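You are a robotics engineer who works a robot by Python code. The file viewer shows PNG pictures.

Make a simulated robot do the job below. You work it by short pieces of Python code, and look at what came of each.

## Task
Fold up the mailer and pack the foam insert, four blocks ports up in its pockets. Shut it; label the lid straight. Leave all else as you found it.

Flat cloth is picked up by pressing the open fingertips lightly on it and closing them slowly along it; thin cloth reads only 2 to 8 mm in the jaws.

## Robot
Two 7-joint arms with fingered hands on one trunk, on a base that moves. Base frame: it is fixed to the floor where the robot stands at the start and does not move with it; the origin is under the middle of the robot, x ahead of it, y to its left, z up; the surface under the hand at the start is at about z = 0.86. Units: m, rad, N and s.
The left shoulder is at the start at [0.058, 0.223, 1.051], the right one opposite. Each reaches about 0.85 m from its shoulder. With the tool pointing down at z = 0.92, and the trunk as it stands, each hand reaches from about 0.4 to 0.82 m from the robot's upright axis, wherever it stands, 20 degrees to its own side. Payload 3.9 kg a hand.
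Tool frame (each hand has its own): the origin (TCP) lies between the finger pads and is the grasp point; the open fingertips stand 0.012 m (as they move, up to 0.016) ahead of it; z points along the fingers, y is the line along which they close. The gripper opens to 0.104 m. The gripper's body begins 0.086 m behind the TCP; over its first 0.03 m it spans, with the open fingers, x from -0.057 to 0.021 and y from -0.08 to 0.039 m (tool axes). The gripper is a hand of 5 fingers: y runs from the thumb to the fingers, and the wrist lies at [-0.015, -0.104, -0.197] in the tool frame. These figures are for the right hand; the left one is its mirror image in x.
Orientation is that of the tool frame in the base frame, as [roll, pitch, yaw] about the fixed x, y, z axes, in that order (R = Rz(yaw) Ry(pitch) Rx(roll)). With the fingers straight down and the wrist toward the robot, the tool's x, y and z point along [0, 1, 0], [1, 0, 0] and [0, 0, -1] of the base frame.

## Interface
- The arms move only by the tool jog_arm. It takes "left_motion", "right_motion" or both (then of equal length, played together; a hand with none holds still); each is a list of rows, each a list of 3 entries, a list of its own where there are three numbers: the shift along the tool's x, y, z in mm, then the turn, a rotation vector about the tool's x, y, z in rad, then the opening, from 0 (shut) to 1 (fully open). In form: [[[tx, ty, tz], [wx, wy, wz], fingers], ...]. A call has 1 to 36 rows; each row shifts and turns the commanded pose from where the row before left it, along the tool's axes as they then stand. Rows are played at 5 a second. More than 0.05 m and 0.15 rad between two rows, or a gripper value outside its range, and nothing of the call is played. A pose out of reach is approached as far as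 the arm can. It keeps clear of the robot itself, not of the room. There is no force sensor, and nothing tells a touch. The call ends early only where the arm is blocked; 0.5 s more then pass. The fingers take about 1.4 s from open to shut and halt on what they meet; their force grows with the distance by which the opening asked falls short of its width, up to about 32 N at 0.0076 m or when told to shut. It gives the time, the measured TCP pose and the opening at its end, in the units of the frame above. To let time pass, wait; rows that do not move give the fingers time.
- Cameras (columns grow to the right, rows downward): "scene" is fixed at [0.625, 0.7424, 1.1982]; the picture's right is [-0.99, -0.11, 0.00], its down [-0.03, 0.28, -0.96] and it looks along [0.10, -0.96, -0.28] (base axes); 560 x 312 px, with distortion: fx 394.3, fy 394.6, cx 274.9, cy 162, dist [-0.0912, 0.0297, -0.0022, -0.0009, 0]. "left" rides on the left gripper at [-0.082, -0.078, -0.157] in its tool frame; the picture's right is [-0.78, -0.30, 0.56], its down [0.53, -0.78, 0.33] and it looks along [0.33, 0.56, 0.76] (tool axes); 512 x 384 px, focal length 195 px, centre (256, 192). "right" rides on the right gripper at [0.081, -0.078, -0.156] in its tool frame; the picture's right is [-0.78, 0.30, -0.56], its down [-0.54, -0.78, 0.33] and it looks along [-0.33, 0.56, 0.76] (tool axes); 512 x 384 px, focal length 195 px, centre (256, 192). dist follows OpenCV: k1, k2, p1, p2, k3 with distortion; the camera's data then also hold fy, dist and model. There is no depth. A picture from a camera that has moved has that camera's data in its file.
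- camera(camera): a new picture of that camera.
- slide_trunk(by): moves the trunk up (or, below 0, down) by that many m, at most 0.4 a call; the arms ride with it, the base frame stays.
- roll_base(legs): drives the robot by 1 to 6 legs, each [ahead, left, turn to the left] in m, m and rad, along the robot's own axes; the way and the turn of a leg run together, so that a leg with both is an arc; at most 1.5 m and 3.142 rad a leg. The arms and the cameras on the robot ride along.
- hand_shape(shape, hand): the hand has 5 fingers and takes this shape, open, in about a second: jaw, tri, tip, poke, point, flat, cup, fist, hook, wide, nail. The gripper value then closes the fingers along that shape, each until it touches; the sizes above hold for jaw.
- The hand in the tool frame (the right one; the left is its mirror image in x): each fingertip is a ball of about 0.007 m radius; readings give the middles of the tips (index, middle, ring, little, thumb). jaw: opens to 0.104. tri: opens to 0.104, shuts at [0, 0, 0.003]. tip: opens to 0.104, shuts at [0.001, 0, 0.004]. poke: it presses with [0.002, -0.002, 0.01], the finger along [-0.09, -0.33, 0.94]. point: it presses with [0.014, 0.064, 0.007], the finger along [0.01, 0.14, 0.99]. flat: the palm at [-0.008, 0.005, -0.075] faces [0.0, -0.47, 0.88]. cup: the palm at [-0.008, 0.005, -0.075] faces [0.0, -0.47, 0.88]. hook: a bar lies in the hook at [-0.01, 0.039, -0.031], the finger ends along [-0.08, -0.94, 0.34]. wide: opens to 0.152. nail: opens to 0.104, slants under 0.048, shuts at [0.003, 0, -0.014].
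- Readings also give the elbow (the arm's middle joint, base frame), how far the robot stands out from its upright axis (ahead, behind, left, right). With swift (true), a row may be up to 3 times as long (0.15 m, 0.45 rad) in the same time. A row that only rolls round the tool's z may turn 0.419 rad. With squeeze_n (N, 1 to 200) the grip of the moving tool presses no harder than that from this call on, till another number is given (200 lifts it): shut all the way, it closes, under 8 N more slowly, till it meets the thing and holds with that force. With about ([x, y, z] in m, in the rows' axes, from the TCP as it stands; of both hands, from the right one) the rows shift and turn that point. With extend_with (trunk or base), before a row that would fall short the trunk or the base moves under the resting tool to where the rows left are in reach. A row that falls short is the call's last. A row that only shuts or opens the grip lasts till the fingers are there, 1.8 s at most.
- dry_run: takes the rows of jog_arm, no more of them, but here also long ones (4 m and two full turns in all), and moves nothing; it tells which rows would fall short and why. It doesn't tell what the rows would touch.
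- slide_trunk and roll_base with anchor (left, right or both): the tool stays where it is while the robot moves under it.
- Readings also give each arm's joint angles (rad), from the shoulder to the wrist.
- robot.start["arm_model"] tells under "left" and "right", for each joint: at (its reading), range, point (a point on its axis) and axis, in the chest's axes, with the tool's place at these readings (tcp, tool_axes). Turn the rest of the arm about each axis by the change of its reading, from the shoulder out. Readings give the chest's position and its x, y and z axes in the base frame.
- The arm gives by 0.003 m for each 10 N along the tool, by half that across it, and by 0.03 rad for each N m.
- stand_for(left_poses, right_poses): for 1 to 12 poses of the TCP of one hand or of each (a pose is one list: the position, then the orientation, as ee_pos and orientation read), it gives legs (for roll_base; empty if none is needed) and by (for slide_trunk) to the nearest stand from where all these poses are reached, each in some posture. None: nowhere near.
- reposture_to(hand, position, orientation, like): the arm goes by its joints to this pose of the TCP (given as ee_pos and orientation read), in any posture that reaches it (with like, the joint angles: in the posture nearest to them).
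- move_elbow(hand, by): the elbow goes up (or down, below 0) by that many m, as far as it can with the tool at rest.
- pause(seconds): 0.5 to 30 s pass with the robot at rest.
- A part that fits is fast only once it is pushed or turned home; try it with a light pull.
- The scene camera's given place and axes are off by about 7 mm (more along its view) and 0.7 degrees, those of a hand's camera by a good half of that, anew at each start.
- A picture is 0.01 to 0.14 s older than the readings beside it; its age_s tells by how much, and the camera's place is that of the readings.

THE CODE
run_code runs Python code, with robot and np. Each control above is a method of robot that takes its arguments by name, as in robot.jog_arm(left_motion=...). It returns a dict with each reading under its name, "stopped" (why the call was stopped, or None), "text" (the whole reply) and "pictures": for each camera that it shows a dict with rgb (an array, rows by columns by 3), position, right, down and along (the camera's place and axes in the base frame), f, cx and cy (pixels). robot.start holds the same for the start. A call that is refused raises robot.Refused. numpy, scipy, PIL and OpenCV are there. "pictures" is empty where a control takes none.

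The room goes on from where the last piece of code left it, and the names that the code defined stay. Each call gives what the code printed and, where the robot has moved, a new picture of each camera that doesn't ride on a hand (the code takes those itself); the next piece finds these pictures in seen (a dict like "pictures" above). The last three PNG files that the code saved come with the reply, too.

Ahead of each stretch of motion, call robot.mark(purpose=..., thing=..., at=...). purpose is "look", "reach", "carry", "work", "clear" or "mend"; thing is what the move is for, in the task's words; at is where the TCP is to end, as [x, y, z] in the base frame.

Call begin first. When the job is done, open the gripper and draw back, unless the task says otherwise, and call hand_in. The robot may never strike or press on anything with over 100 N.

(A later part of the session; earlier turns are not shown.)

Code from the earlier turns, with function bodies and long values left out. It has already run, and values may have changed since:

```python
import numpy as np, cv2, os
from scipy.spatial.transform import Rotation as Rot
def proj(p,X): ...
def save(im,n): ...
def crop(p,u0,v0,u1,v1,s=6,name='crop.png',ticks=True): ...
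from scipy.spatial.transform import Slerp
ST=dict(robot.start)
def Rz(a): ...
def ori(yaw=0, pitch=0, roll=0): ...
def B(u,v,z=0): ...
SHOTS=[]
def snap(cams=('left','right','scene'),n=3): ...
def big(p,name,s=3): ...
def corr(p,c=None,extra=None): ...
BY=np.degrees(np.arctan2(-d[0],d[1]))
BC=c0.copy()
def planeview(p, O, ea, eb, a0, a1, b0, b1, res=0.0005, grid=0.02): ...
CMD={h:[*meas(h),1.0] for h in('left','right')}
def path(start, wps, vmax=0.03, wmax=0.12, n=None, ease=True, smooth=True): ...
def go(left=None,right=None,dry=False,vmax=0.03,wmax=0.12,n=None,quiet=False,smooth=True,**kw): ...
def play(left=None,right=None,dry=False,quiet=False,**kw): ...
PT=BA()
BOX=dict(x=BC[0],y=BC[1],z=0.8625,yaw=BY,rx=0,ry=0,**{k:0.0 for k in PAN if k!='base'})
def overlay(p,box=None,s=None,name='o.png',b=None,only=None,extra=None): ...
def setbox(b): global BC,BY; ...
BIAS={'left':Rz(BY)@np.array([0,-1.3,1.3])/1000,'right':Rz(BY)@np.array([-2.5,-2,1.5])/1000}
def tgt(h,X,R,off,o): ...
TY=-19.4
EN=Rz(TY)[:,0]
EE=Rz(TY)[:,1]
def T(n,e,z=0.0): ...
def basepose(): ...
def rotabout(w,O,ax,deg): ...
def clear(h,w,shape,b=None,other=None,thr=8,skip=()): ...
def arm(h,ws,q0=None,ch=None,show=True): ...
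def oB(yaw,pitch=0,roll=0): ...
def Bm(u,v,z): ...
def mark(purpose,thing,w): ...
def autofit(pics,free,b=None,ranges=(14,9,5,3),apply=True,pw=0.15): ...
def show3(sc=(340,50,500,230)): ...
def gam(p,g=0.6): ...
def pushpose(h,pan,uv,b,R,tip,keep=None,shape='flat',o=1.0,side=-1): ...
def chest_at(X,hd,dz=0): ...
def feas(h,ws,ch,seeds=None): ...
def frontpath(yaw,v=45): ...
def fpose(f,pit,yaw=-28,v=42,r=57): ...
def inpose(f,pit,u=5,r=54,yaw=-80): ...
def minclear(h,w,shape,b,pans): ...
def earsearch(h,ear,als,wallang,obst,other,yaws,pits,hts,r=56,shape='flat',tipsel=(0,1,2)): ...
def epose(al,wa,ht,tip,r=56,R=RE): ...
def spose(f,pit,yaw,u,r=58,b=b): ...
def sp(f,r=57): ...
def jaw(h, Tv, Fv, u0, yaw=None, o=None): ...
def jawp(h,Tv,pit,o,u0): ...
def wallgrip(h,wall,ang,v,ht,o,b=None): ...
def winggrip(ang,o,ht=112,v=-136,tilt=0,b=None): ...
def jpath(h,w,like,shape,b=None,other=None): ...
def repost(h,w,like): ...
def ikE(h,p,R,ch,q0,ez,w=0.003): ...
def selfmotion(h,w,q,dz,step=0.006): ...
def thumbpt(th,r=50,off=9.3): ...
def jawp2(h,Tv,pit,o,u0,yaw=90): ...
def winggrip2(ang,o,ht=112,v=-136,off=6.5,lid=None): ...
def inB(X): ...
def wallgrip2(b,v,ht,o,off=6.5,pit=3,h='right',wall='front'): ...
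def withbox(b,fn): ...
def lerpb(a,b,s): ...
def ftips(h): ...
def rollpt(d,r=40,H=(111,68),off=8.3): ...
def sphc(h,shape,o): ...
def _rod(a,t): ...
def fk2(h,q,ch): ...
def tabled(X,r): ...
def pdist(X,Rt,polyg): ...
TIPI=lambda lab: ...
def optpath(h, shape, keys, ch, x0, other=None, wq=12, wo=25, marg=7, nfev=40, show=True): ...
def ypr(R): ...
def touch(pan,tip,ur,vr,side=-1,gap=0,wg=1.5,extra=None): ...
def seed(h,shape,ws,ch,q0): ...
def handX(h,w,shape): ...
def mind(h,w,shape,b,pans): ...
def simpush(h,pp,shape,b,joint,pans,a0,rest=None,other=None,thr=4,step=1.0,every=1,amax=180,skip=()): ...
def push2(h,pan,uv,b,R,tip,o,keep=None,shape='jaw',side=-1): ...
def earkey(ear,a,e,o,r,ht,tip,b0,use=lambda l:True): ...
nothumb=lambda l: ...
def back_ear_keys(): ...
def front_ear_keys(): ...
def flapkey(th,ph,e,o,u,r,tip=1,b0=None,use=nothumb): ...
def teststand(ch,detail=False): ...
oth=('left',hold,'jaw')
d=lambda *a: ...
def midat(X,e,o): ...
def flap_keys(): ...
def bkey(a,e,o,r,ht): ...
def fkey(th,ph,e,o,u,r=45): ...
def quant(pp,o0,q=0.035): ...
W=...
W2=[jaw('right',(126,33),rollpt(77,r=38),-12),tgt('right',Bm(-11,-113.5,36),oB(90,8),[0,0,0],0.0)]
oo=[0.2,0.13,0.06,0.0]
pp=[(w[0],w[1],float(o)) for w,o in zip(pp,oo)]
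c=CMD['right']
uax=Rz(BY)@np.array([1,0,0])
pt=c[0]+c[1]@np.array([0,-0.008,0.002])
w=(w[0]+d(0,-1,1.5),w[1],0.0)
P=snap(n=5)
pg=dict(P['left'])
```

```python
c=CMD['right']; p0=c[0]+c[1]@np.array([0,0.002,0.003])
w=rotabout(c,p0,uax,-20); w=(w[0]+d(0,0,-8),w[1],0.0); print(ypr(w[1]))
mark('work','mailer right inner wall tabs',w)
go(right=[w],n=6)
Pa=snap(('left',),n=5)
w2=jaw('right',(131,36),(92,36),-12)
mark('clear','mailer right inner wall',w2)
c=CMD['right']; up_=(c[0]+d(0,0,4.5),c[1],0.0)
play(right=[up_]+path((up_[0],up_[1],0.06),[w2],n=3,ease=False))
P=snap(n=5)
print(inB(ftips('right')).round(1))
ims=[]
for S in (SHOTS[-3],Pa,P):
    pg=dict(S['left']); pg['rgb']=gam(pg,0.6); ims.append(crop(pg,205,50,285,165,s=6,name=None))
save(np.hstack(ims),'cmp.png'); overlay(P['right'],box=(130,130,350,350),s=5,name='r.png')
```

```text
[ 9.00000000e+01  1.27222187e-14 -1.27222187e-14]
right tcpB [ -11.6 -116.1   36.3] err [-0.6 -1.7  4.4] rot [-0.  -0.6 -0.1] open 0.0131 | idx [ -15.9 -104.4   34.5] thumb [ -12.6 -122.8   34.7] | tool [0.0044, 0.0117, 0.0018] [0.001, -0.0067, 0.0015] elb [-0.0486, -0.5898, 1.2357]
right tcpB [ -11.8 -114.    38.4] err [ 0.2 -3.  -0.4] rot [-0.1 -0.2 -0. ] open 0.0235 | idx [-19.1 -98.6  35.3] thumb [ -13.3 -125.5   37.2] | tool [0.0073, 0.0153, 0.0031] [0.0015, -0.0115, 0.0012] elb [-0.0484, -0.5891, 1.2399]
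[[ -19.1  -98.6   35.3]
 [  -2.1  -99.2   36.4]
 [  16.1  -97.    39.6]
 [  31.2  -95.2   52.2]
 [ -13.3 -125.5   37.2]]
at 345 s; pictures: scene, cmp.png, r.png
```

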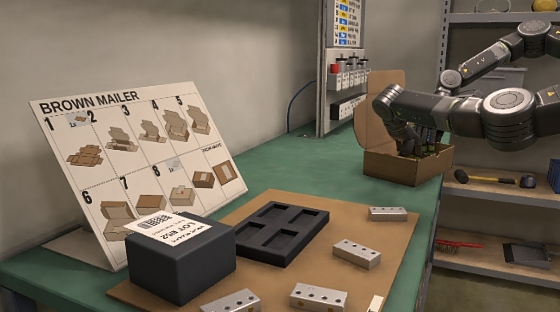

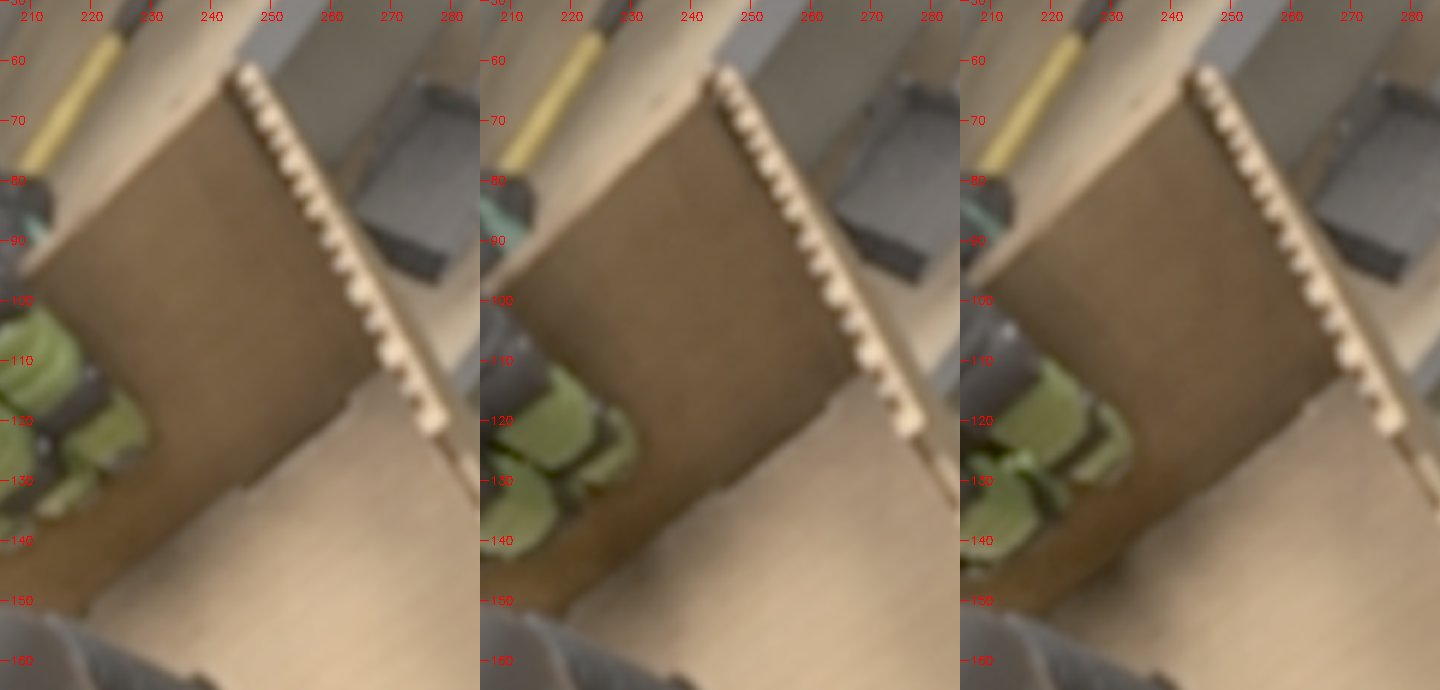

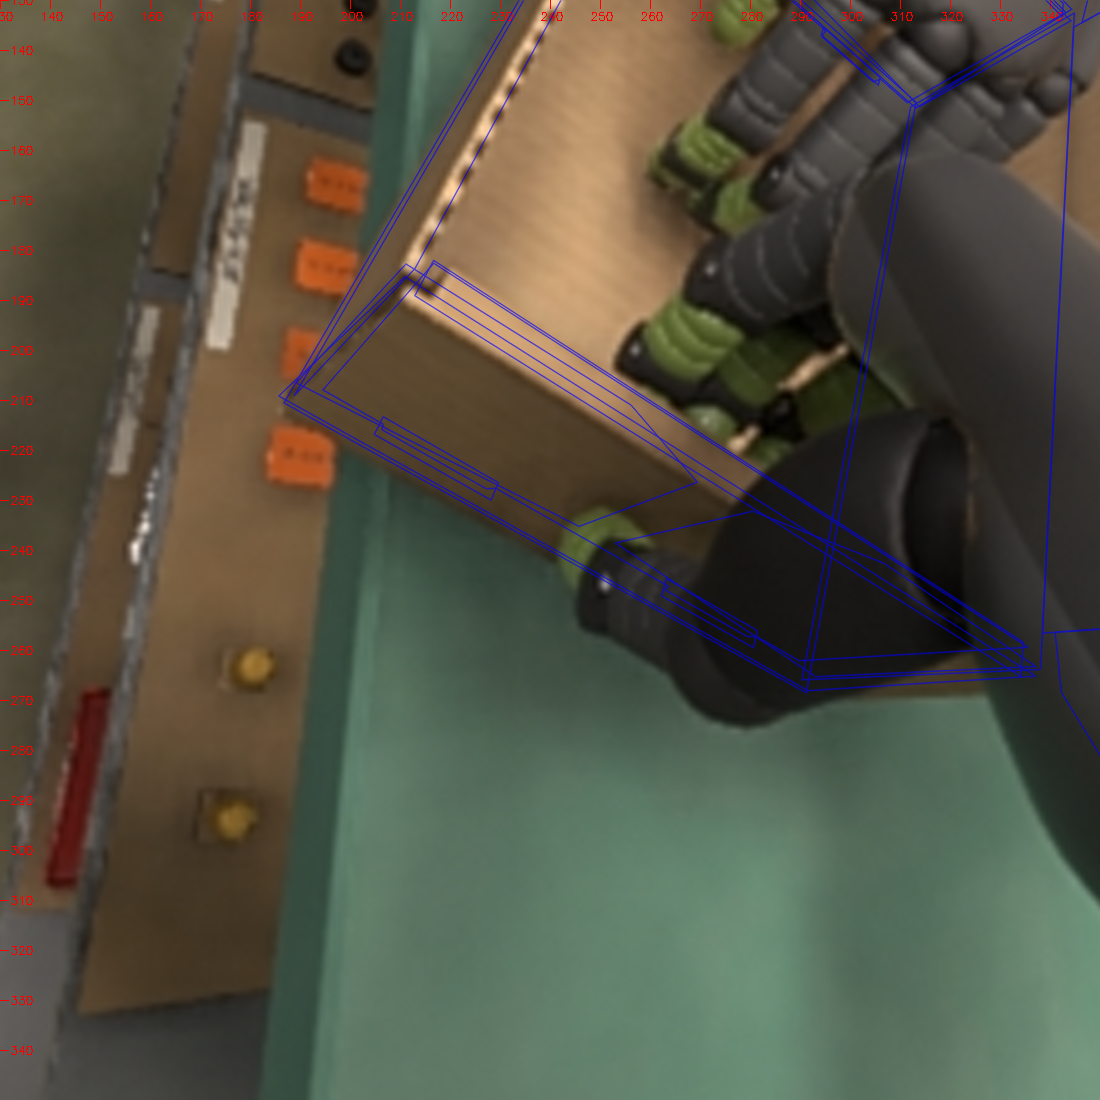

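```python
print(PT)
print(len(SHOTS))
tgtp=np.array([0.696,0.066,0.888]); best=[]
for i,S in enumerate(SHOTS):
    for c,p in S.items():
        if c=='scene': continue
        uv=proj(corr(p),tgtp[None])[0]; dist=np.linalg.norm(np.array(p['position'])-tgtp)
        if np.isfinite(uv).all() and 30<uv[0]<480 and 30<uv[1]<350: best.append((round(dist,2),round((p['position'][2]-0.888)/dist,2),i,c,uv.round()))
best.sort(key=lambda x:x[0]/max(x[1],0.05)); print(best[:8])
P=snap(n=8)
crop(P['scene'],190,190,420,312,s=6,name='s.png')
i,c=best[0][2:4]; big(SHOTS[i][c],'a.png',2.2)
```

```text
{'b_lidFL': array([ 0.76826915, -0.27538965,  0.8624079 ]), 'b_lidFR': array([ 0.77628659, -0.48803074,  0.86242235]), 'b_wingL': array([ 0.74022065, -0.21692641,  0.86242539]), 'b_wingR': array([ 0.75039302, -0.54958675,  0.86240704]), 'b_lidNL': array([ 0.62240021, -0.27645362,  0.86236966]), 'b_lidNR': array([ 0.62932899, -0.49751512,  0.86231065]), 'b_BL': array([ 0.55250055, -0.27253434,  0.86236874]), 'b_BR': array([ 0.56072685, -0.5067748 ,  0.86237413]), 'b_FL': array([ 0.39567301, -0.27880628,  0.86255198]), 'b_earBLo': array([ 0.55236982, -0.20284466,  0.86237584]), 'b_earBLc': array([ 0.59948867, -0.20110521,  0.86245647]), 'b_inLF': array([ 0.53947667, -0.12974593,  0.86242285]), 'b_inLN': array([ 0.39844261, -0.1345358 ,  0.86241311]), 'b_sLF': array([ 0.51467074, -0.27911709,  0.86244165]), 'b_sLN': array([ 0.43285337, -0.28210641,  0.86245483]), 'b_sRF': array([ 0.52285525, -0.50314114,  0.86245092]), 'b_earFLc': array([ 0.34382029, -0.21004523,  0.86258443]), 'b_fwL': array([ 0.32886487, -0.28243449,  0.86230115]), 'matFR': array([ 0.74045847, -0.18799953,  0.86544508]), 'matNR': array([ 0.40764141, -0.05759002,  0.86639494]), 'shTL': array([1.07806721, 0.1607792 , 1.12552138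]), 'shTR': array([ 0.93031473, -0.22831847,  1.12592017]), 'shBR': array([ 0.79229436, -0.17721168,  0.86480823]), 'B1': array([ 0.5079704 , -0.0324692 ,  0.88546254]), 'B2': array([ 0.48939926, -0.03362845,  0.88564638]), 'B3': array([ 0.47124315, -0.03479279,  0.88551168]), 'B4': array([ 0.45301413, -0.03586252,  0.88567684]), 'b_FR': array([ 0.40385162, -0.51188225,  0.86246218]), 'b_earBRo': array([ 0.56517384, -0.5756604 ,  0.86242932]), 'b_earBRc': array([ 0.61320578, -0.57528195,  0.86247666]), 'b_inRF': array([ 0.55759679, -0.65008651,  0.86242478]), 'b_inRN': array([ 0.41694465, -0.6548244 ,  0.86240466]), 'b_sRN': array([ 0.44119772, -0.50608907,  0.86242589]), 'b_earFRc': array([ 0.35772589, -0.58507612,  0.86244081]), 'b_fwR': array([ 0.33615269, -0.51275174,  0.86243172]), 'fNR': array([ 5.99787077e-01, -7.37299854e-04,  8.89469121e-01]), 'fFR': array([ 0.72031444, -0.04866897,  0.88851205]), 'fNL': array([0.67187428, 0.18112615, 0.88920921]), 'fFL': array([0.79237047, 0.13480193, 0.89066541]), 'A1': array([0.57461725, 0.11974563, 0.8869399 ]), 'A2': array([0.56145377, 0.13142635, 0.88627283]), 'A3': array([0.54765795, 0.14313386, 0.88605315]), 'A4': array([0.53384964, 0.15451312, 0.88569564]), 'lab1': array([0.81449732, 0.26691024, 0.94436206]), 'lab2': array([0.77880457, 0.20077392, 0.94444876]), 'lab3': array([0.88058097, 0.14834543, 0.94309839]), 'lab4': array([0.91194195, 0.21610482, 0.94537555]), 'C1': array([0.64767792, 0.27254257, 0.88662627]), 'C2': array([0.62984411, 0.27701242, 0.88647968]), 'C3': array([0.61253942, 0.28181018, 0.88669798]), 'C4': array([0.59485258, 0.28618791, 0.88675174]), 'b_nL': array([ 0.33214902, -0.38650318,  0.86241311]), 'b_nR': array([ 0.33302681, -0.40887163,  0.86225786])}
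98
[(np.float64(0.4), np.float64(0.72), 0, 'left', array([361.,  94.])), (np.float64(0.5), np.float64(0.6), 0, 'right', array([168.,  61.])), (np.float64(0.61), np.float64(0.67), 1, 'left', array([226., 200.])), (np.float64(0.4), np.float64(0.42), 15, 'left', array([112., 336.])), (np.float64(0.6), np.float64(0.38), 58, 'left', array([107., 349.])), (np.float64(0.61), np.float64(0.25), 37, 'left', array([ 45., 332.])), (np.float64(0.76), np.float64(0.31), 63, 'right', array([293.,  89.])), (np.float64(0.68), np.float64(0.27), 54, 'left', array([ 90., 302.]))]
at 345 s; pictures: s.png, a.png
```

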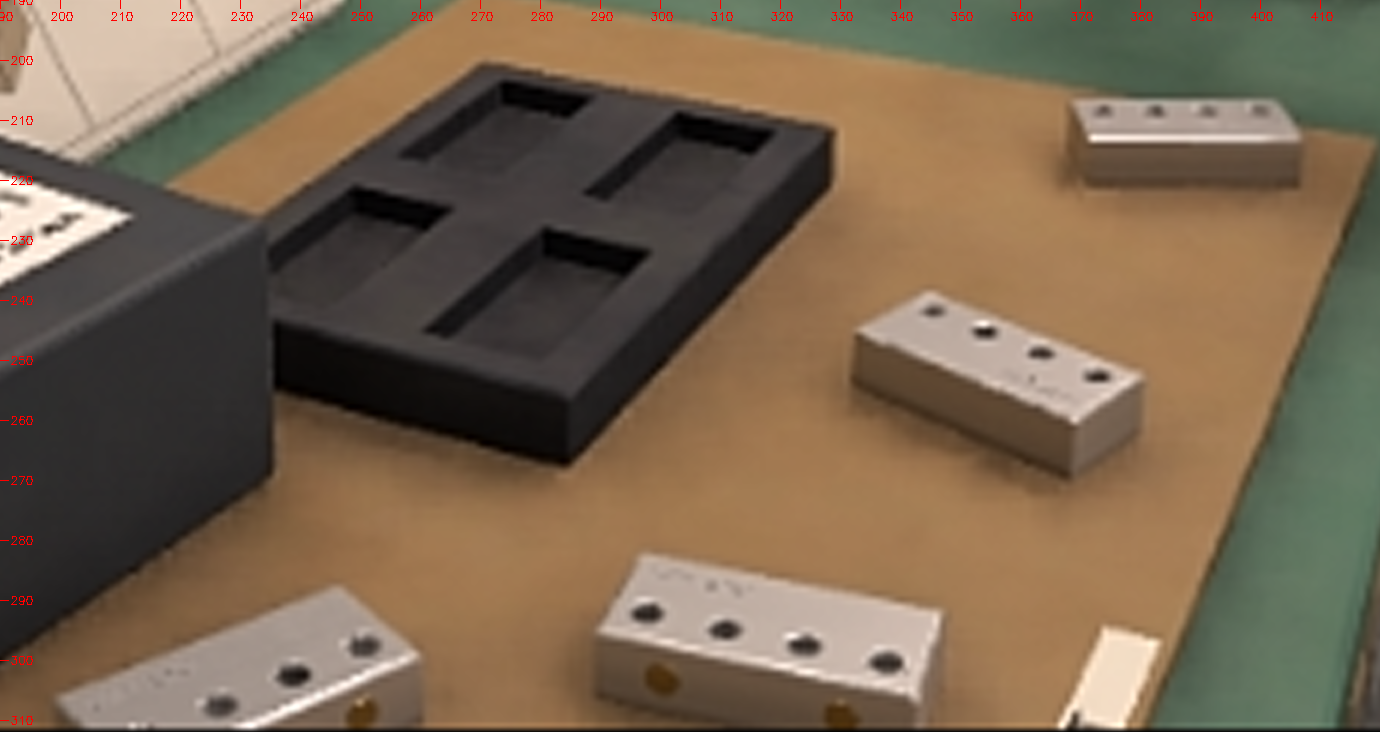

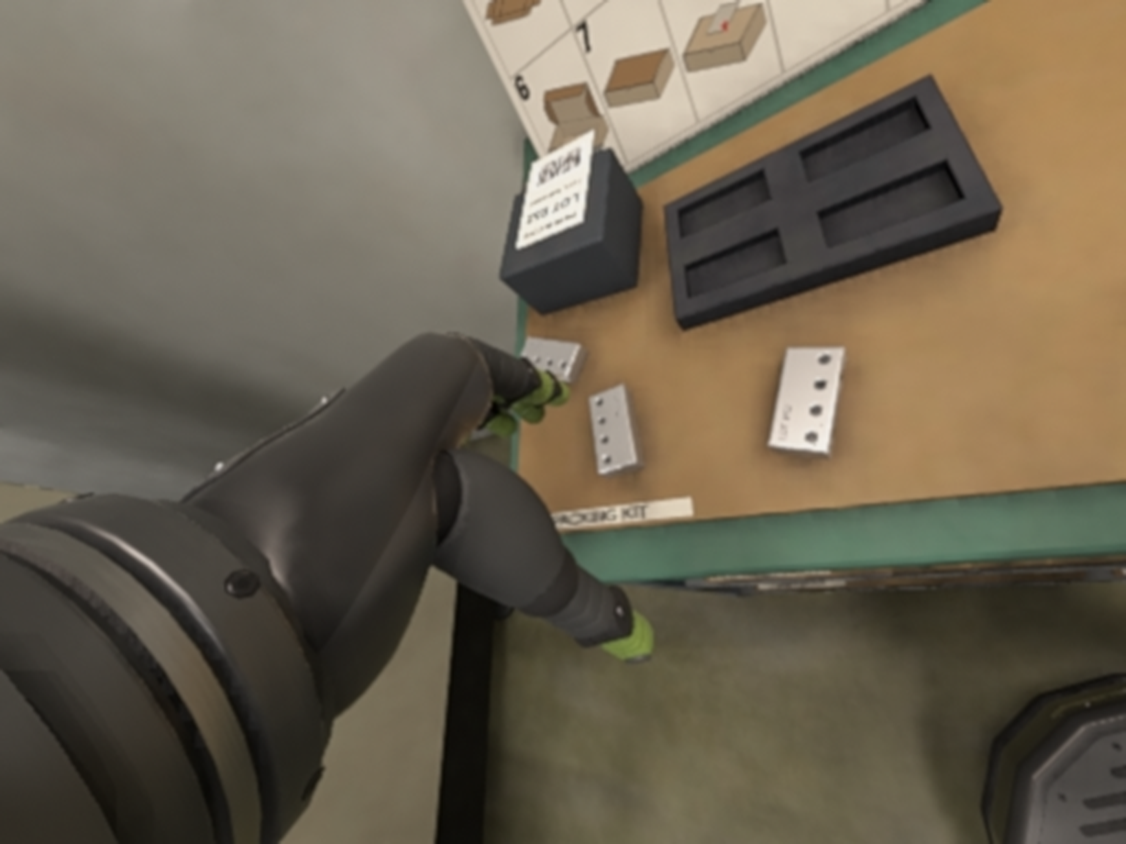

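```python
fc=np.mean([PT[k] for k in('fNR','fFR','fNL','fFL')],0); ea=(PT['fFR']-PT['fNR']+PT['fFL']-PT['fNL']); ea[2]=0; ea/=np.linalg.norm(ea); eb=np.cross([0,0,1],ea); print(fc,np.degrees(np.arctan2(ea[1],ea[0])))
ims=[]
for p in (SHOTS[0]['left'],P['scene']):
    q=corr(p); q=dict(q); q['rgb']=gam(p,0.5)
    ims.append(planeview(q,fc,ea,eb,-0.08,0.08,-0.115,0.115,res=0.00025,grid=0.01))
save(np.vstack(ims),'f.png')
ims=[]
for p in (SHOTS[0]['left'],P['scene']):
    q=corr(p); ims.append(planeview(q,np.array([0,0,0.8862]),EN,EE,0.40,0.68,0.06,0.64,res=0.0005,grid=0.02))
save(np.vstack(ims),'b.png')
```

```text
[0.69608657 0.06663045 0.88946395] -21.358732528573125
at 345 s; pictures: f.png, b.png
```

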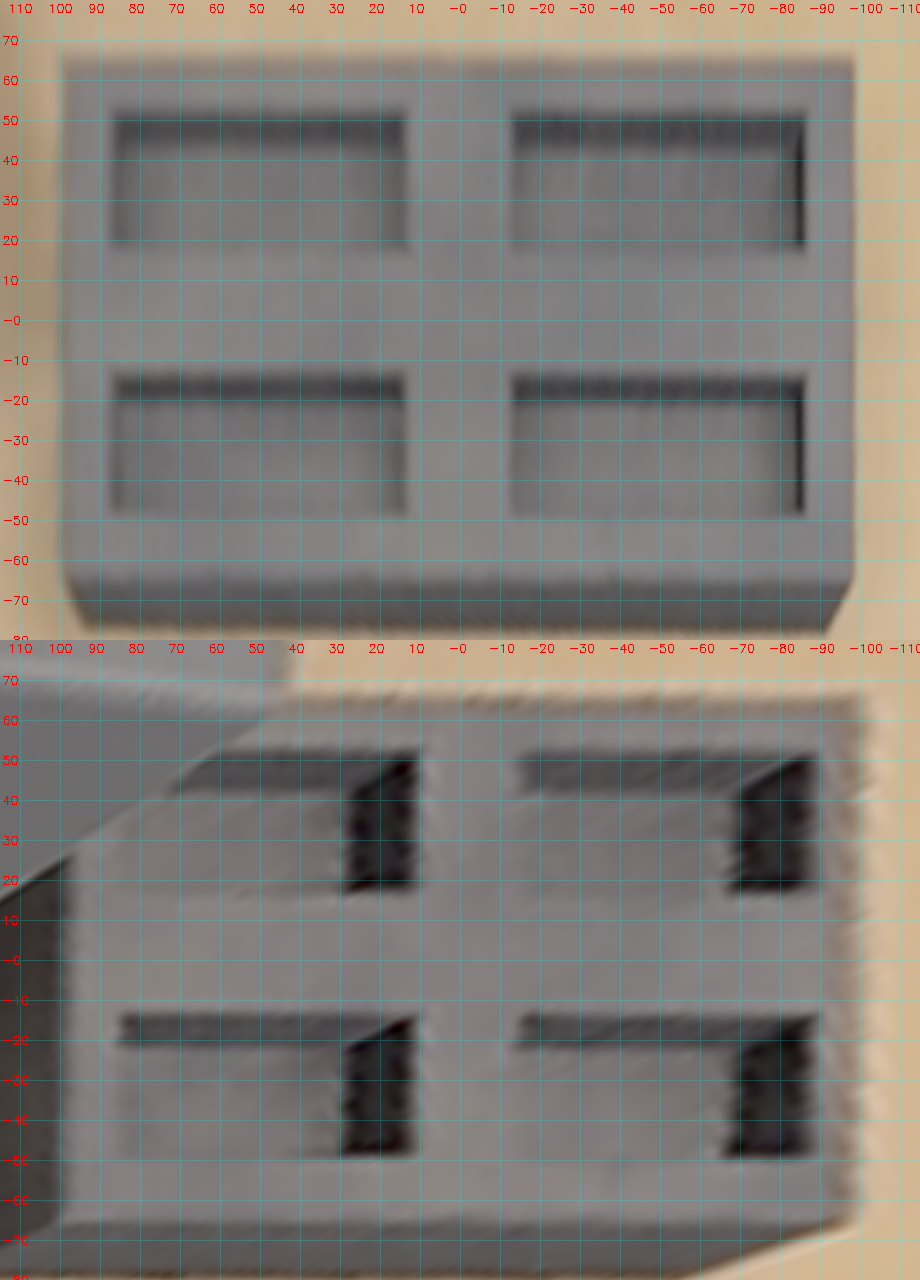

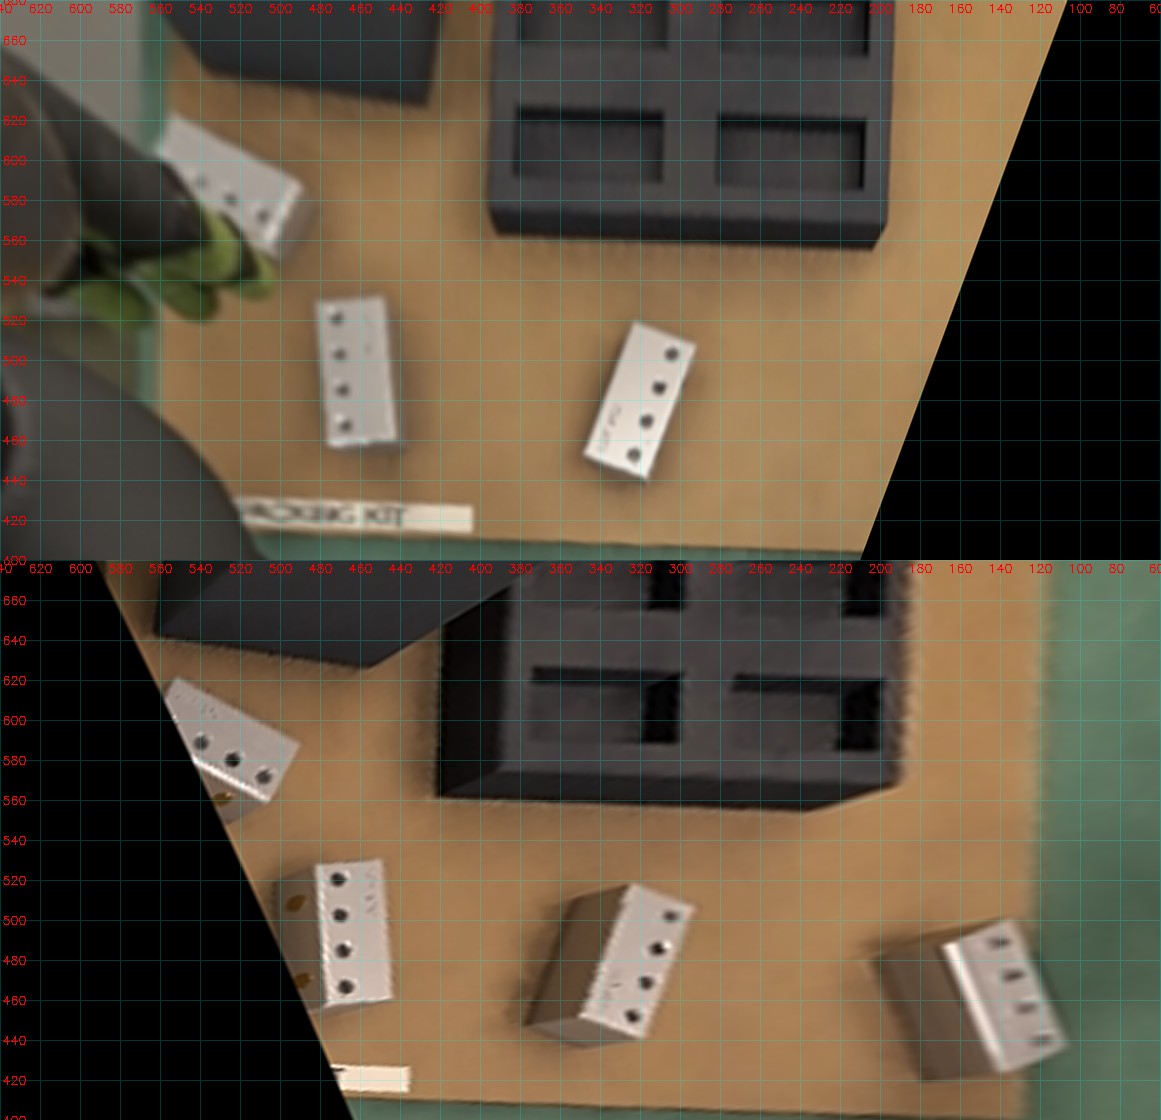

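```python
def toolof(st,h): return np.array(st[h+'_ee_pos']),Rot.from_euler('xyz',st[h+'_orientation']).as_matrix()
L=[]
for i,S in enumerate(SHOTS):
    for c in('left','right'):
        if c in S and 'st' in S[c]:
            st=S[c]['st']
            for h in('left','right'):
                if st.get(h+'_shape')!='jaw': continue
                t=np.array(st[h+'_fingertips']); o=((t[0,1]-t[4,1])*1000-15)/104
                p,R=toolof(st,h); cpos=(np.array(S[c]['position'])-p-R@[0,0,-0.04])@R; dist=np.linalg.norm(cpos)
                uv=proj(corr(S[c]),(p+R@[0,0,-0.04])[None])[0]
                if h!=c and np.isfinite(uv).all() and 20<uv[0]<490 and 20<uv[1]<364 and abs(cpos[0])/dist>0.75: L.append((i,c,h,round(o,2),round(dist,2),round(cpos[0]/dist,2)))
print(L)
def profile(i,c,h,x=0.008):
    p=SHOTS[i][c]; tp,R=toolof(p['st'],h); q=dict(corr(p)); q['rgb']=gam(p,0.55); sx=1 if h=='right' else -1
    return planeview(q,tp+R[:,0]*x*sx,-R[:,2],R[:,1],-0.015,0.12,-0.085,0.085,res=0.00028,grid=0.01)
```

```text
[(49, 'left', 'right', np.float64(0.98), np.float64(0.4), np.float64(0.98)), (50, 'left', 'right', np.float64(0.96), np.float64(0.34), np.float64(0.94)), (51, 'left', 'right', np.float64(0.96), np.float64(0.31), np.float64(0.89)), (52, 'left', 'right', np.float64(0.96), np.float64(0.37), np.float64(0.96)), (55, 'left', 'right', np.float64(0.96), np.float64(0.31), np.float64(0.89)), (56, 'left', 'right', np.float64(0.96), np.float64(0.3), np.float64(0.87)), (57, 'left', 'right', np.float64(0.96), np.float64(0.39), np.float64(0.96)), (64, 'left', 'right', np.float64(0.4), np.float64(0.32), np.float64(0.97)), (64, 'right', 'left', np.float64(0.99), np.float64(0.24), np.float64(-0.89)), (65, 'left', 'right', np.float64(0.4), np.float64(0.32), np.float64(0.97)), (65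, 'right', 'left', np.float64(0.99), np.float64(0.24), np.float64(-0.89)), (66, 'left', 'right', np.float64(-0.02), np.float64(0.31), np.float64(0.98)), (67, 'left', 'right', np.float64(-0.04), np.float64(0.27), np.float64(0.96)), (67, 'right', 'left', np.float64(0.8), np.float64(0.18), np.float64(-0.76)), (68, 'left', 'right', np.float64(-0.03), np.float64(0.26), np.float64(0.94)), (69, 'left', 'right', np.float64(0.46), np.float64(0.29), np.float64(0.98)), (70, 'left', 'right', np.float64(-0.02), np.float64(0.28), np.float64(0.94)), (70, 'right', 'left', np.float64(0.59), np.float64(0.22), np.float64(-0.84)), (71, 'left', 'right', np.float64(-0.02), np.float64(0.3), np.float64(0.99)), (72, 'left', 'right', np.float64(-0.01), np.float64(0.28), np.float64(0.97)), (73, 'left', 'right', np.float64(0.46), np.float64(0.34), np.float64(0.91)), (84, 'left', 'right', np.float64(0.44), np.float64(0.37), np.float64(0.77)), (85, 'left', 'right', np.float64(0.55), np.float64(0.24), np.float64(0.87)), (86, 'right', 'left', np.float64(0.49), np.float64(0.31), np.float64(-0.82))]
at 345 s; pictures: none, as the robot has not moved
```

```python
def prof2(i,c,h):
    im=profile(i,c,h); st=SHOTS[i][c]['st']; t=np.array(st[h+'_fingertips']); o=((t[0,1]-t[4,1])*1000-15)/104
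    C,r,lab=sphc('right','jaw',max(o,0))
    for cc,rr,l in zip(C,r,lab):
        if l.startswith(('idx','th','palm')): cv2.circle(im,(int((0.085-cc[1])/0.00028),int((0.12+cc[2])/0.00028)),int(rr/0.00028),(255,0,255),1)
    cv2.putText(im,f'o={o:.2f}',(260,470),0,0.6,(255,0,0),2); return im
save(np.vstack([np.hstack([prof2(69,'left','right'),prof2(72,'left','right')]),np.hstack([prof2(70,'right','left'),prof2(67,'right','left')])]),'p.png')
```

```text
at 345 s; pictures: p.png
```

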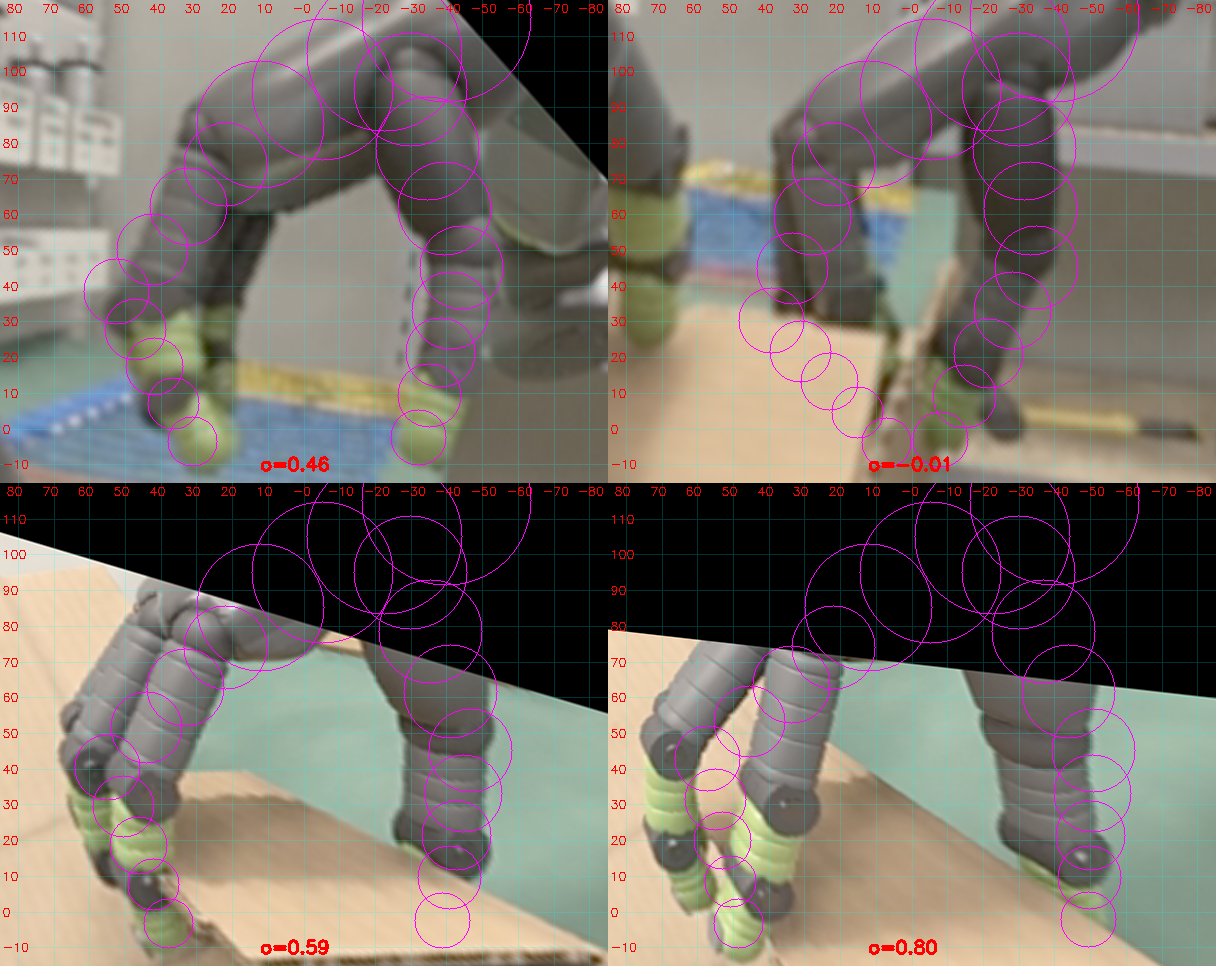

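```python
def oT(yaw,pitch=0,roll=0): return ori(TY+yaw,pitch,roll)
BLK={'B':dict(n=0.463,e=0.137,a=23.0),'A':dict(n=0.480,e=0.320,a=-21.5),'C':dict(n=0.494,e=0.462,a=4.5),'D':dict(n=0.590,e=0.526,a=62.0)}
ZB=0.8862
def pickpose(h,k,dz=-0.004,o=0.85,roll=12,a=None):
    b=BLK[k]; sx=1 if h=='right' else -1; R=oT(b['a'] if a is None else a,0,-roll*sx)
    return tgt(h,T(b['n'],b['e'],0)*[1,1,0]+[0,0,ZB+dz],R,[-0.001*sx,0,0.0035],o)
def placepose(h,u,z=0.028,roll=12):
    sx=1 if h=='right' else -1; return tgt(h,B(u,-0.05*sx,z),oB(90*sx,0,-roll*sx),[-0.001*sx,0,0.0035],0.6)
Tp=T(0.52,-0.10,0); BP=dict(BOX,x=Tp[0],y=Tp[1],yaw=-40.4,sideR=90,stripR=90,inR=90,earFR=90,earBR=90,back=87.5,lid=-0.5,front=88)
BNOW=dict(BOX); setbox(BP)
fo=tgt('left',fc+eb*0.03+[0,0,-0.002],ori(-21.4),[0,0,0.0035],0.4); fp=tgt('left',B(0,0.03,0.019),oB(0),[0,0,0.0035],0.3)
up=lambda w,dz: (w[0]+np.array([0,0,dz]),w[1],w[2])
JOB={'left':[('foam',fo),('foamP',fp),('C',pickpose('left','C')),('Lb',placepose('left',0.0335)),('D',pickpose('left','D')),('Lf',placepose('left',-0.0335))],
     'right':[('B',pickpose('right','B')),('Rb',placepose('right',0.0335)),('A',pickpose('right','A')),('Rf',placepose('right',-0.0335))]}
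for h in JOB:
    for nm,w in JOB[h]:
        if nm[0] in 'LR' or nm=='foamP': print(h,nm,clear(h,(w[0],w[1],0.7 if nm!='foamP' else 0.35),'jaw',thr=6))
for n_,e_,hd in [(-0.01,0.10,-5),(0.0,0.14,-5),(0.0,0.14,-15),(-0.03,0.14,-10),(0.02,0.10,-10)]:
    ch=chest_at(T(n_,e_,0),TY+hd); print(n_,e_,hd)
    for h in JOB:
        out=[]
        for nm,w in JOB[h]:
            (e,mg),o=feas(h,[up(w,0.09),w],ch,seeds=[np.array([0.9,0.4,-0.8,1.3,1.5,-1.3,-0.8 if nm[0] in 'LR' else 0.5]),np.array([0.8,0.3,-0.9,1.8,0.3,-1.5,1.0])]); out.append(f'{nm}:{e:.0f}/{-mg:.2f}/q4={o[-1][0][3]:.1f}')
        print('  ',h,out)
setbox(BNOW)
```

```text
left foamP []
left Lb ['back:litT 1', 'lid:lit 2', 'earBL:th 5', 'stripL:th 1', 'inL:th -0']
left Lf ['earFL:th 5', 'stripL:th 1', 'inL:th -0']
right Rb ['back:litT 1', 'lid:lit 2', 'earBR:th 5', 'stripR:th 1', 'inR:th -0']
right Rf ['earFR:th 5', 'stripR:th 1', 'inR:th -0']
-0.01 0.1 -5
   left ['foam:0/0.64/q4=1.4', 'foamP:0/0.33/q4=1.2', 'C:0/0.52/q4=1.9', 'Lb:0/0.17/q4=0.4', 'D:0/0.16/q4=1.1', 'Lf:0/0.43/q4=1.1']
   right ['B:0/0.33/q4=1.7', 'Rb:0/0.60/q4=1.4', 'A:45/0.02/q4=1.1', 'Rf:0/0.61/q4=1.7']
0.0 0.14 -5
   left ['foam:0/0.59/q4=1.4', 'foamP:0/0.22/q4=1.1', 'C:0/0.41/q4=2.0', 'Lb:2/0.02/q4=0.2', 'D:0/0.07/q4=1.2', 'Lf:0/0.34/q4=1.0']
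   right ['B:0/0.31/q4=1.8', 'Rb:0/0.58/q4=1.4', 'A:26/0.02/q4=1.1', 'Rf:0/0.61/q4=1.7']
0.0 0.14 -15
   left ['foam:0/0.55/q4=1.6', 'foamP:0/0.44/q4=1.3', 'C:0/0.32/q4=2.1', 'Lb:0/0.41/q4=0.8', 'D:0/0.02/q4=1.4', 'Lf:0/0.57/q4=1.3']
   right ['B:0/0.40/q4=1.7', 'Rb:0/0.57/q4=1.2', 'A:50/0.02/q4=1.2', 'Rf:0/0.57/q4=1.6']
-0.03 0.14 -10
   left ['foam:0/0.62/q4=1.4', 'foamP:0/0.31/q4=1.0', 'C:0/0.46/q4=2.0', 'Lb:5/0.09/q4=0.1', 'D:0/0.11/q4=1.2', 'Lf:0/0.41/q4=1.0']
   right ['B:0/0.43/q4=1.6', 'Rb:0/0.58/q4=1.2', 'A:43/0.02/q4=1.1', 'Rf:0/0.58/q4=1.5']
0.02 0.1 -10
   left ['foam:0/0.57/q4=1.6', 'foamP:0/0.45/q4=1.4', 'C:0/0.35/q4=2.1', 'Lb:0/0.44/q4=0.9', 'D:0/0.06/q4=1.4', 'Lf:0/0.58/q4=1.4']
   right ['B:0/0.31/q4=1.7', 'Rb:0/0.59/q4=1.5', 'A:54/0.02/q4=1.2', 'Rf:0/0.59/q4=1.8']
at 345 s; pictures: none, as the robot has not moved
```

```python
def evalstand(n_,e_,hd,jobs,dz=0):
    ch=chest_at(T(n_,e_,0),TY+hd,dz); out=[]
    for h,nm,w in jobs:
        (e,mg),o=feas(h,[up(w,0.08),w],ch,seeds=[np.array([0.9,0.4,-0.8,1.3,1.5,-1.3,-0.8 if nm[0] in 'LR' else 0.5]),np.array([1.2,0.0,-1.2,1.3,0.3,-1.5,1.5])]); out.append(f'{nm}:{e:.0f}/{-mg:.2f}/{o[-1][0][3]:.1f}')
    print(n_,e_,hd,' '.join(out))
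setbox(BP)
jobs=[('right','A0',pickpose('right','A',roll=0)),('right','A+5',pickpose('right','A',roll=-5)),('right','Rf',placepose('right',-0.0335,roll=0)),('right','Rb',placepose('right',0.0335)),('left','Lb',placepose('left',0.0335)),('left','D',pickpose('left','D',roll=0)),('left','Lf',placepose('left',-0.0335,roll=0)),('left','foamP',fp)]
for s in [(0.02,0.10,-10),(0.02,0.14,-5),(0.04,0.14,-5),(0.03,0.18,-10),(0.03,0.2,-15),(0.02,0.12,0),(0.04,0.12,3),(0.0,0.2,5)]: evalstand(*s,jobs)
setbox(BNOW)
print(ST['stands out'])
```

```text
0.02 0.1 -10 A0:35/0.02/1.2 A+5:28/0.02/1.2 Rf:0/0.50/1.6 Rb:0/0.61/1.5 Lb:0/0.44/0.9 D:0/0.25/1.6 Lf:0/0.48/1.1 foamP:0/0.46/1.4
0.02 0.14 -5 A0:5/0.02/1.1 A+5:0/0.02/1.2 Rf:0/0.51/1.6 Rb:0/0.61/1.5 Lb:0/0.14/0.5 D:0/0.15/1.5 Lf:0/0.25/0.8 foamP:0/0.24/1.2
0.04 0.14 -5 A0:4/0.02/1.2 A+5:0/0.02/1.3 Rf:0/0.52/1.7 Rb:0/0.61/1.6 Lb:0/0.21/0.7 D:0/0.13/1.6 Lf:0/0.29/1.0 foamP:0/0.24/1.2
0.03 0.18 -10 A0:0/0.02/1.2 A+5:0/0.05/1.3 Rf:0/0.45/1.5 Rb:0/0.57/1.4 Lb:0/0.18/0.6 D:0/0.06/1.7 Lf:0/0.27/0.9 foamP:0/0.22/1.1
0.03 0.2 -15 A0:3/0.02/1.3 A+5:0/0.03/1.3 Rf:0/0.41/1.4 Rb:0/0.54/1.2 Lb:0/0.26/0.7 D:0/0.04/1.8 Lf:0/0.34/0.9 foamP:0/0.27/1.1
0.02 0.12 0 A0:2/0.02/1.1 A+5:0/0.04/1.2 Rf:0/0.56/1.7 Rb:0/0.65/1.6 Lb:0/0.03/0.4 D:0/0.20/1.4 Lf:0/0.18/0.7 foamP:0/0.19/1.2
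0.04 0.12 3 A0:0/0.04/1.2 A+5:0/0.05/1.3 Rf:0/0.61/1.9 Rb:0/0.71/1.8 Lb:0/0.03/0.5 D:0/0.18/1.4 Lf:0/0.15/0.8 foamP:0/0.15/1.2
0.0 0.2 5 A0:0/0.02/1.4 A+5:0/0.03/1.5 Rf:0/0.59/1.6 Rb:0/0.66/1.5 Lb:46/0.02/0.6 D:0/0.18/1.2 Lf:30/0.02/0.6 foamP:32/0.02/0.9
[0.656, 0.371, 0.356, 0.438]
at 345 s; pictures: none, as the robot has not moved
```

```python
def pickW(k,dz=-0.005,o=0.5,pit=-5):
    b=BLK[k]; return tgt('right',T(b['n'],b['e'],0)*[1,1,0]+[0,0,ZB+dz],oT(b['a']+90,pit),[-0.005,0,0.0035],o)
setbox(BP)
pw=tgt('right',B(-0.0335+0.002,-0.05,0.028),oB(0,-5),[-0.005,0,0.0035],0.33); print(clear('right',pw,'jaw',thr=8))
jobs=[('right','Aw',pickW('A')),('right','Wf',pw),('right','B',pickpose('right','B')),('right','Rb',placepose('right',0.0335)),('left','Lb',placepose('left',0.0335)),('left','C',pickpose('left','C')),('left','D',pickpose('left','D',roll=0)),('left','Lf',placepose('left',-0.0335,roll=0)),('left','foam',fo),('left','foamP',fp)]
for s in [(0.02,0.10,-10),(0.01,0.10,-10),(0.0,0.11,-13),(0.02,0.08,-6)]: evalstand(*s,jobs)
setbox(BNOW)
dv=np.r_[Tp[:2]-BC[:2],0]; print(dv)
c=CMD['left']; e0=(c[0]+np.array([0,0,0.0055]),c[1],c[2]); e1=(e0[0]+dv,c[1],c[2])
arm('left',[e0,e1]); go(left=[e0,e1],dry=True)
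```

```text
['front:th 1']
0.02 0.1 -10 Aw:1/0.02/0.9 Wf:0/0.22/1.9 B:0/0.36/1.7 Rb:0/0.61/1.5 Lb:0/0.44/0.9 C:0/0.35/2.1 D:0/0.25/1.6 Lf:0/0.48/1.1 foam:0/0.66/1.6 foamP:0/0.46/1.4
0.01 0.1 -10 Aw:3/0.02/0.9 Wf:0/0.23/1.9 B:0/0.38/1.7 Rb:0/0.61/1.4 Lb:0/0.41/0.9 C:0/0.38/2.1 D:0/0.25/1.5 Lf:0/0.48/1.1 foam:0/0.67/1.6 foamP:0/0.45/1.4
0.0 0.11 -13 Aw:10/0.02/0.9 Wf:0/0.27/1.8 B:0/0.42/1.6 Rb:0/0.60/1.3 Lb:0/0.45/0.9 C:0/0.37/2.1 D:0/0.26/1.5 Lf:0/0.49/1.0 foam:0/0.67/1.6 foamP:0/0.48/1.4
0.02 0.08 -6 Aw:0/0.02/0.9 Wf:0/0.17/2.0 B:0/0.32/1.7 Rb:0/0.62/1.6 Lb:0/0.39/0.9 C:0/0.42/2.0 D:0/0.27/1.5 Lf:0/0.46/1.1 foam:0/0.68/1.5 foamP:0/0.43/1.4
[0.09904128 0.11689179 0.        ]
left [ 1.25  0.21 -1.08  0.77  1.66 -1.41 -1.32] err 0.0 0.0 elbB [-299.  199.  211.] wrB [ -2. 140. 206.]
left [ 1.38  0.22 -1.05  0.22  1.69 -1.59 -1.81] err 0.6 0.2 elbB [-289.  203.  252.] wrB [ -3. 293. 207.]
left [ 1.38  0.22 -1.05  0.22  1.69 -1.59 -1.81] err 0.6 0.2 elbB [-289.  203.  252.] wrB [ -3. 293. 207.]
7 rows: ['every row is in reach']
at 345 s; pictures: scene
```

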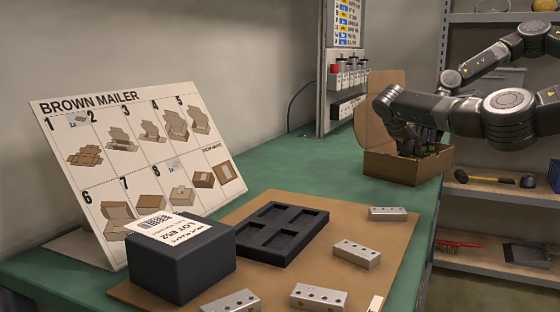

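```python
setbox(BP); evalstand(0.025,0.125,-6,jobs); setbox(BNOW)
ST2=(0.025,0.125,-6); b0=basepose(); X2=T(ST2[0],ST2[1],0); Q=Rz(np.degrees(b0[2])-(TY+ST2[2]))
def before(w): return (np.r_[b0[:2],0]+Q@(w[0]-np.r_[X2[:2],0]),Q@w[1],w[2])
lr=before((fo[0]+np.array([0,0,0.13]),fo[1],0.5))
c=CMD['left']; sl=Slerp([0,1],Rot.from_matrix([c[1],lr[1]]))
LW=[(c[0]+d(0,-2,50),c[1],0.5),(c[0]+d(-8,10,105),sl(0.1).as_matrix(),0.5),((c[0]+lr[0])/2+d(-15,10,75),sl(0.5).as_matrix(),0.5),lr]
L=path(CMD['left'],LW,vmax=0.03,wmax=0.13)
c=CMD['right']; g=(c[0]+d(0,-3,0),c[1],0.0); gs=(g[0]+dv,g[1],0.0)
n0=6; R_=[(g[0],g[1],0.1),g]+[g]*(n0-2)+path(g,[gs],n=len(L)-n0)
for i,(wl,wr) in enumerate(zip(L,R_)):
    s=np.linalg.norm(wr[0]-g[0])/np.linalg.norm(dv); b=dict(BOX,x=BOX['x']+dv[0]*s,y=BOX['y']+dv[1]*s)
    print(i,round(s,2),clear('left',wl,'jaw',b,other=('right',wr,'jaw'),thr=10))
play(left=L,right=R_,dry=True)
```

```text
0.025 0.125 -6 Aw:0/0.16/1.1 Wf:0/0.25/2.0 B:0/0.33/1.9 Rb:0/0.61/1.5 Lb:0/0.25/0.7 C:0/0.36/2.1 D:0/0.17/1.5 Lf:0/0.34/1.0 foam:0/0.62/1.6 foamP:0/0.30/1.3
0 0.0 ['base:midT -3', 'table:midT -1']
1 0.0 ['base:midT 10']
2 0.0 []
3 0.0 []
4 0.0 []
5 0.0 []
6 0.02 []
7 0.07 []
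8 0.16 []
9 0.24 []
10 0.33 []
11 0.41 []
12 0.5 []
13 0.59 []
14 0.67 []
15 0.76 []
16 0.84 []
17 0.93 []
18 0.98 []
19 1.0 []
20 rows: ['every row is in reach']
at 345 s; pictures: scene
```

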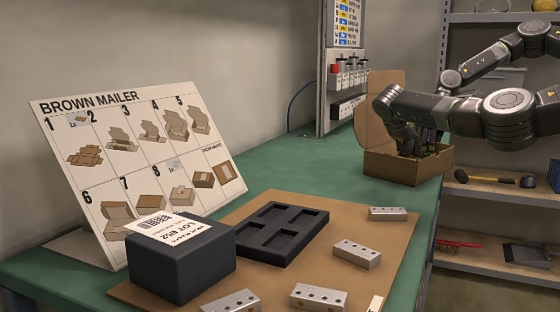

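```python
mark('carry','mailer',gs)
play(left=L,right=R_)
P=snap(); setbox(BP)
autofit(list(P.values()),['x','y','yaw','front','back','lid','sideL','sideR'],apply=True)
show3(sc=(280,50,470,230))
```

```text
left tcpB [-41.4 236.4 160.8] err [-0.1 -0.4  2.3] rot [0.  0.1 0.1] open 0.0525 | idx [ -8.2 240.5 157.1] thumb [-74.  226.8 157.3] | tool [-0.0054, 0.033, 0.0036] [-0.0001, -0.034, 0.0036] elb [0.2773, 0.1464, 1.133]
right tcpB [-11.6  39.   39.7] err [ 0.7 -0.2  0.9] rot [-0.1 -0.2 -0.2] open 0.0001 | idx [-16.1  43.6  35.4] thumb [-12.1  25.1  37.5] | tool [0.0046, 0.0045, 0.0043] [0.0005, -0.014, 0.0022] elb [0.0421, -0.4987, 1.2081]
{'x': 0.4648, 'y': -0.2811, 'yaw': -47.8, 'front': 92.8, 'back': 100.5, 'lid': -12.7, 'sideL': 82.5, 'sideR': 90.5} n 321 med 0.83 centre n,e [ 0.5317 -0.1107]
at 350 s; pictures: scene, r.png, l.png, s.png
```

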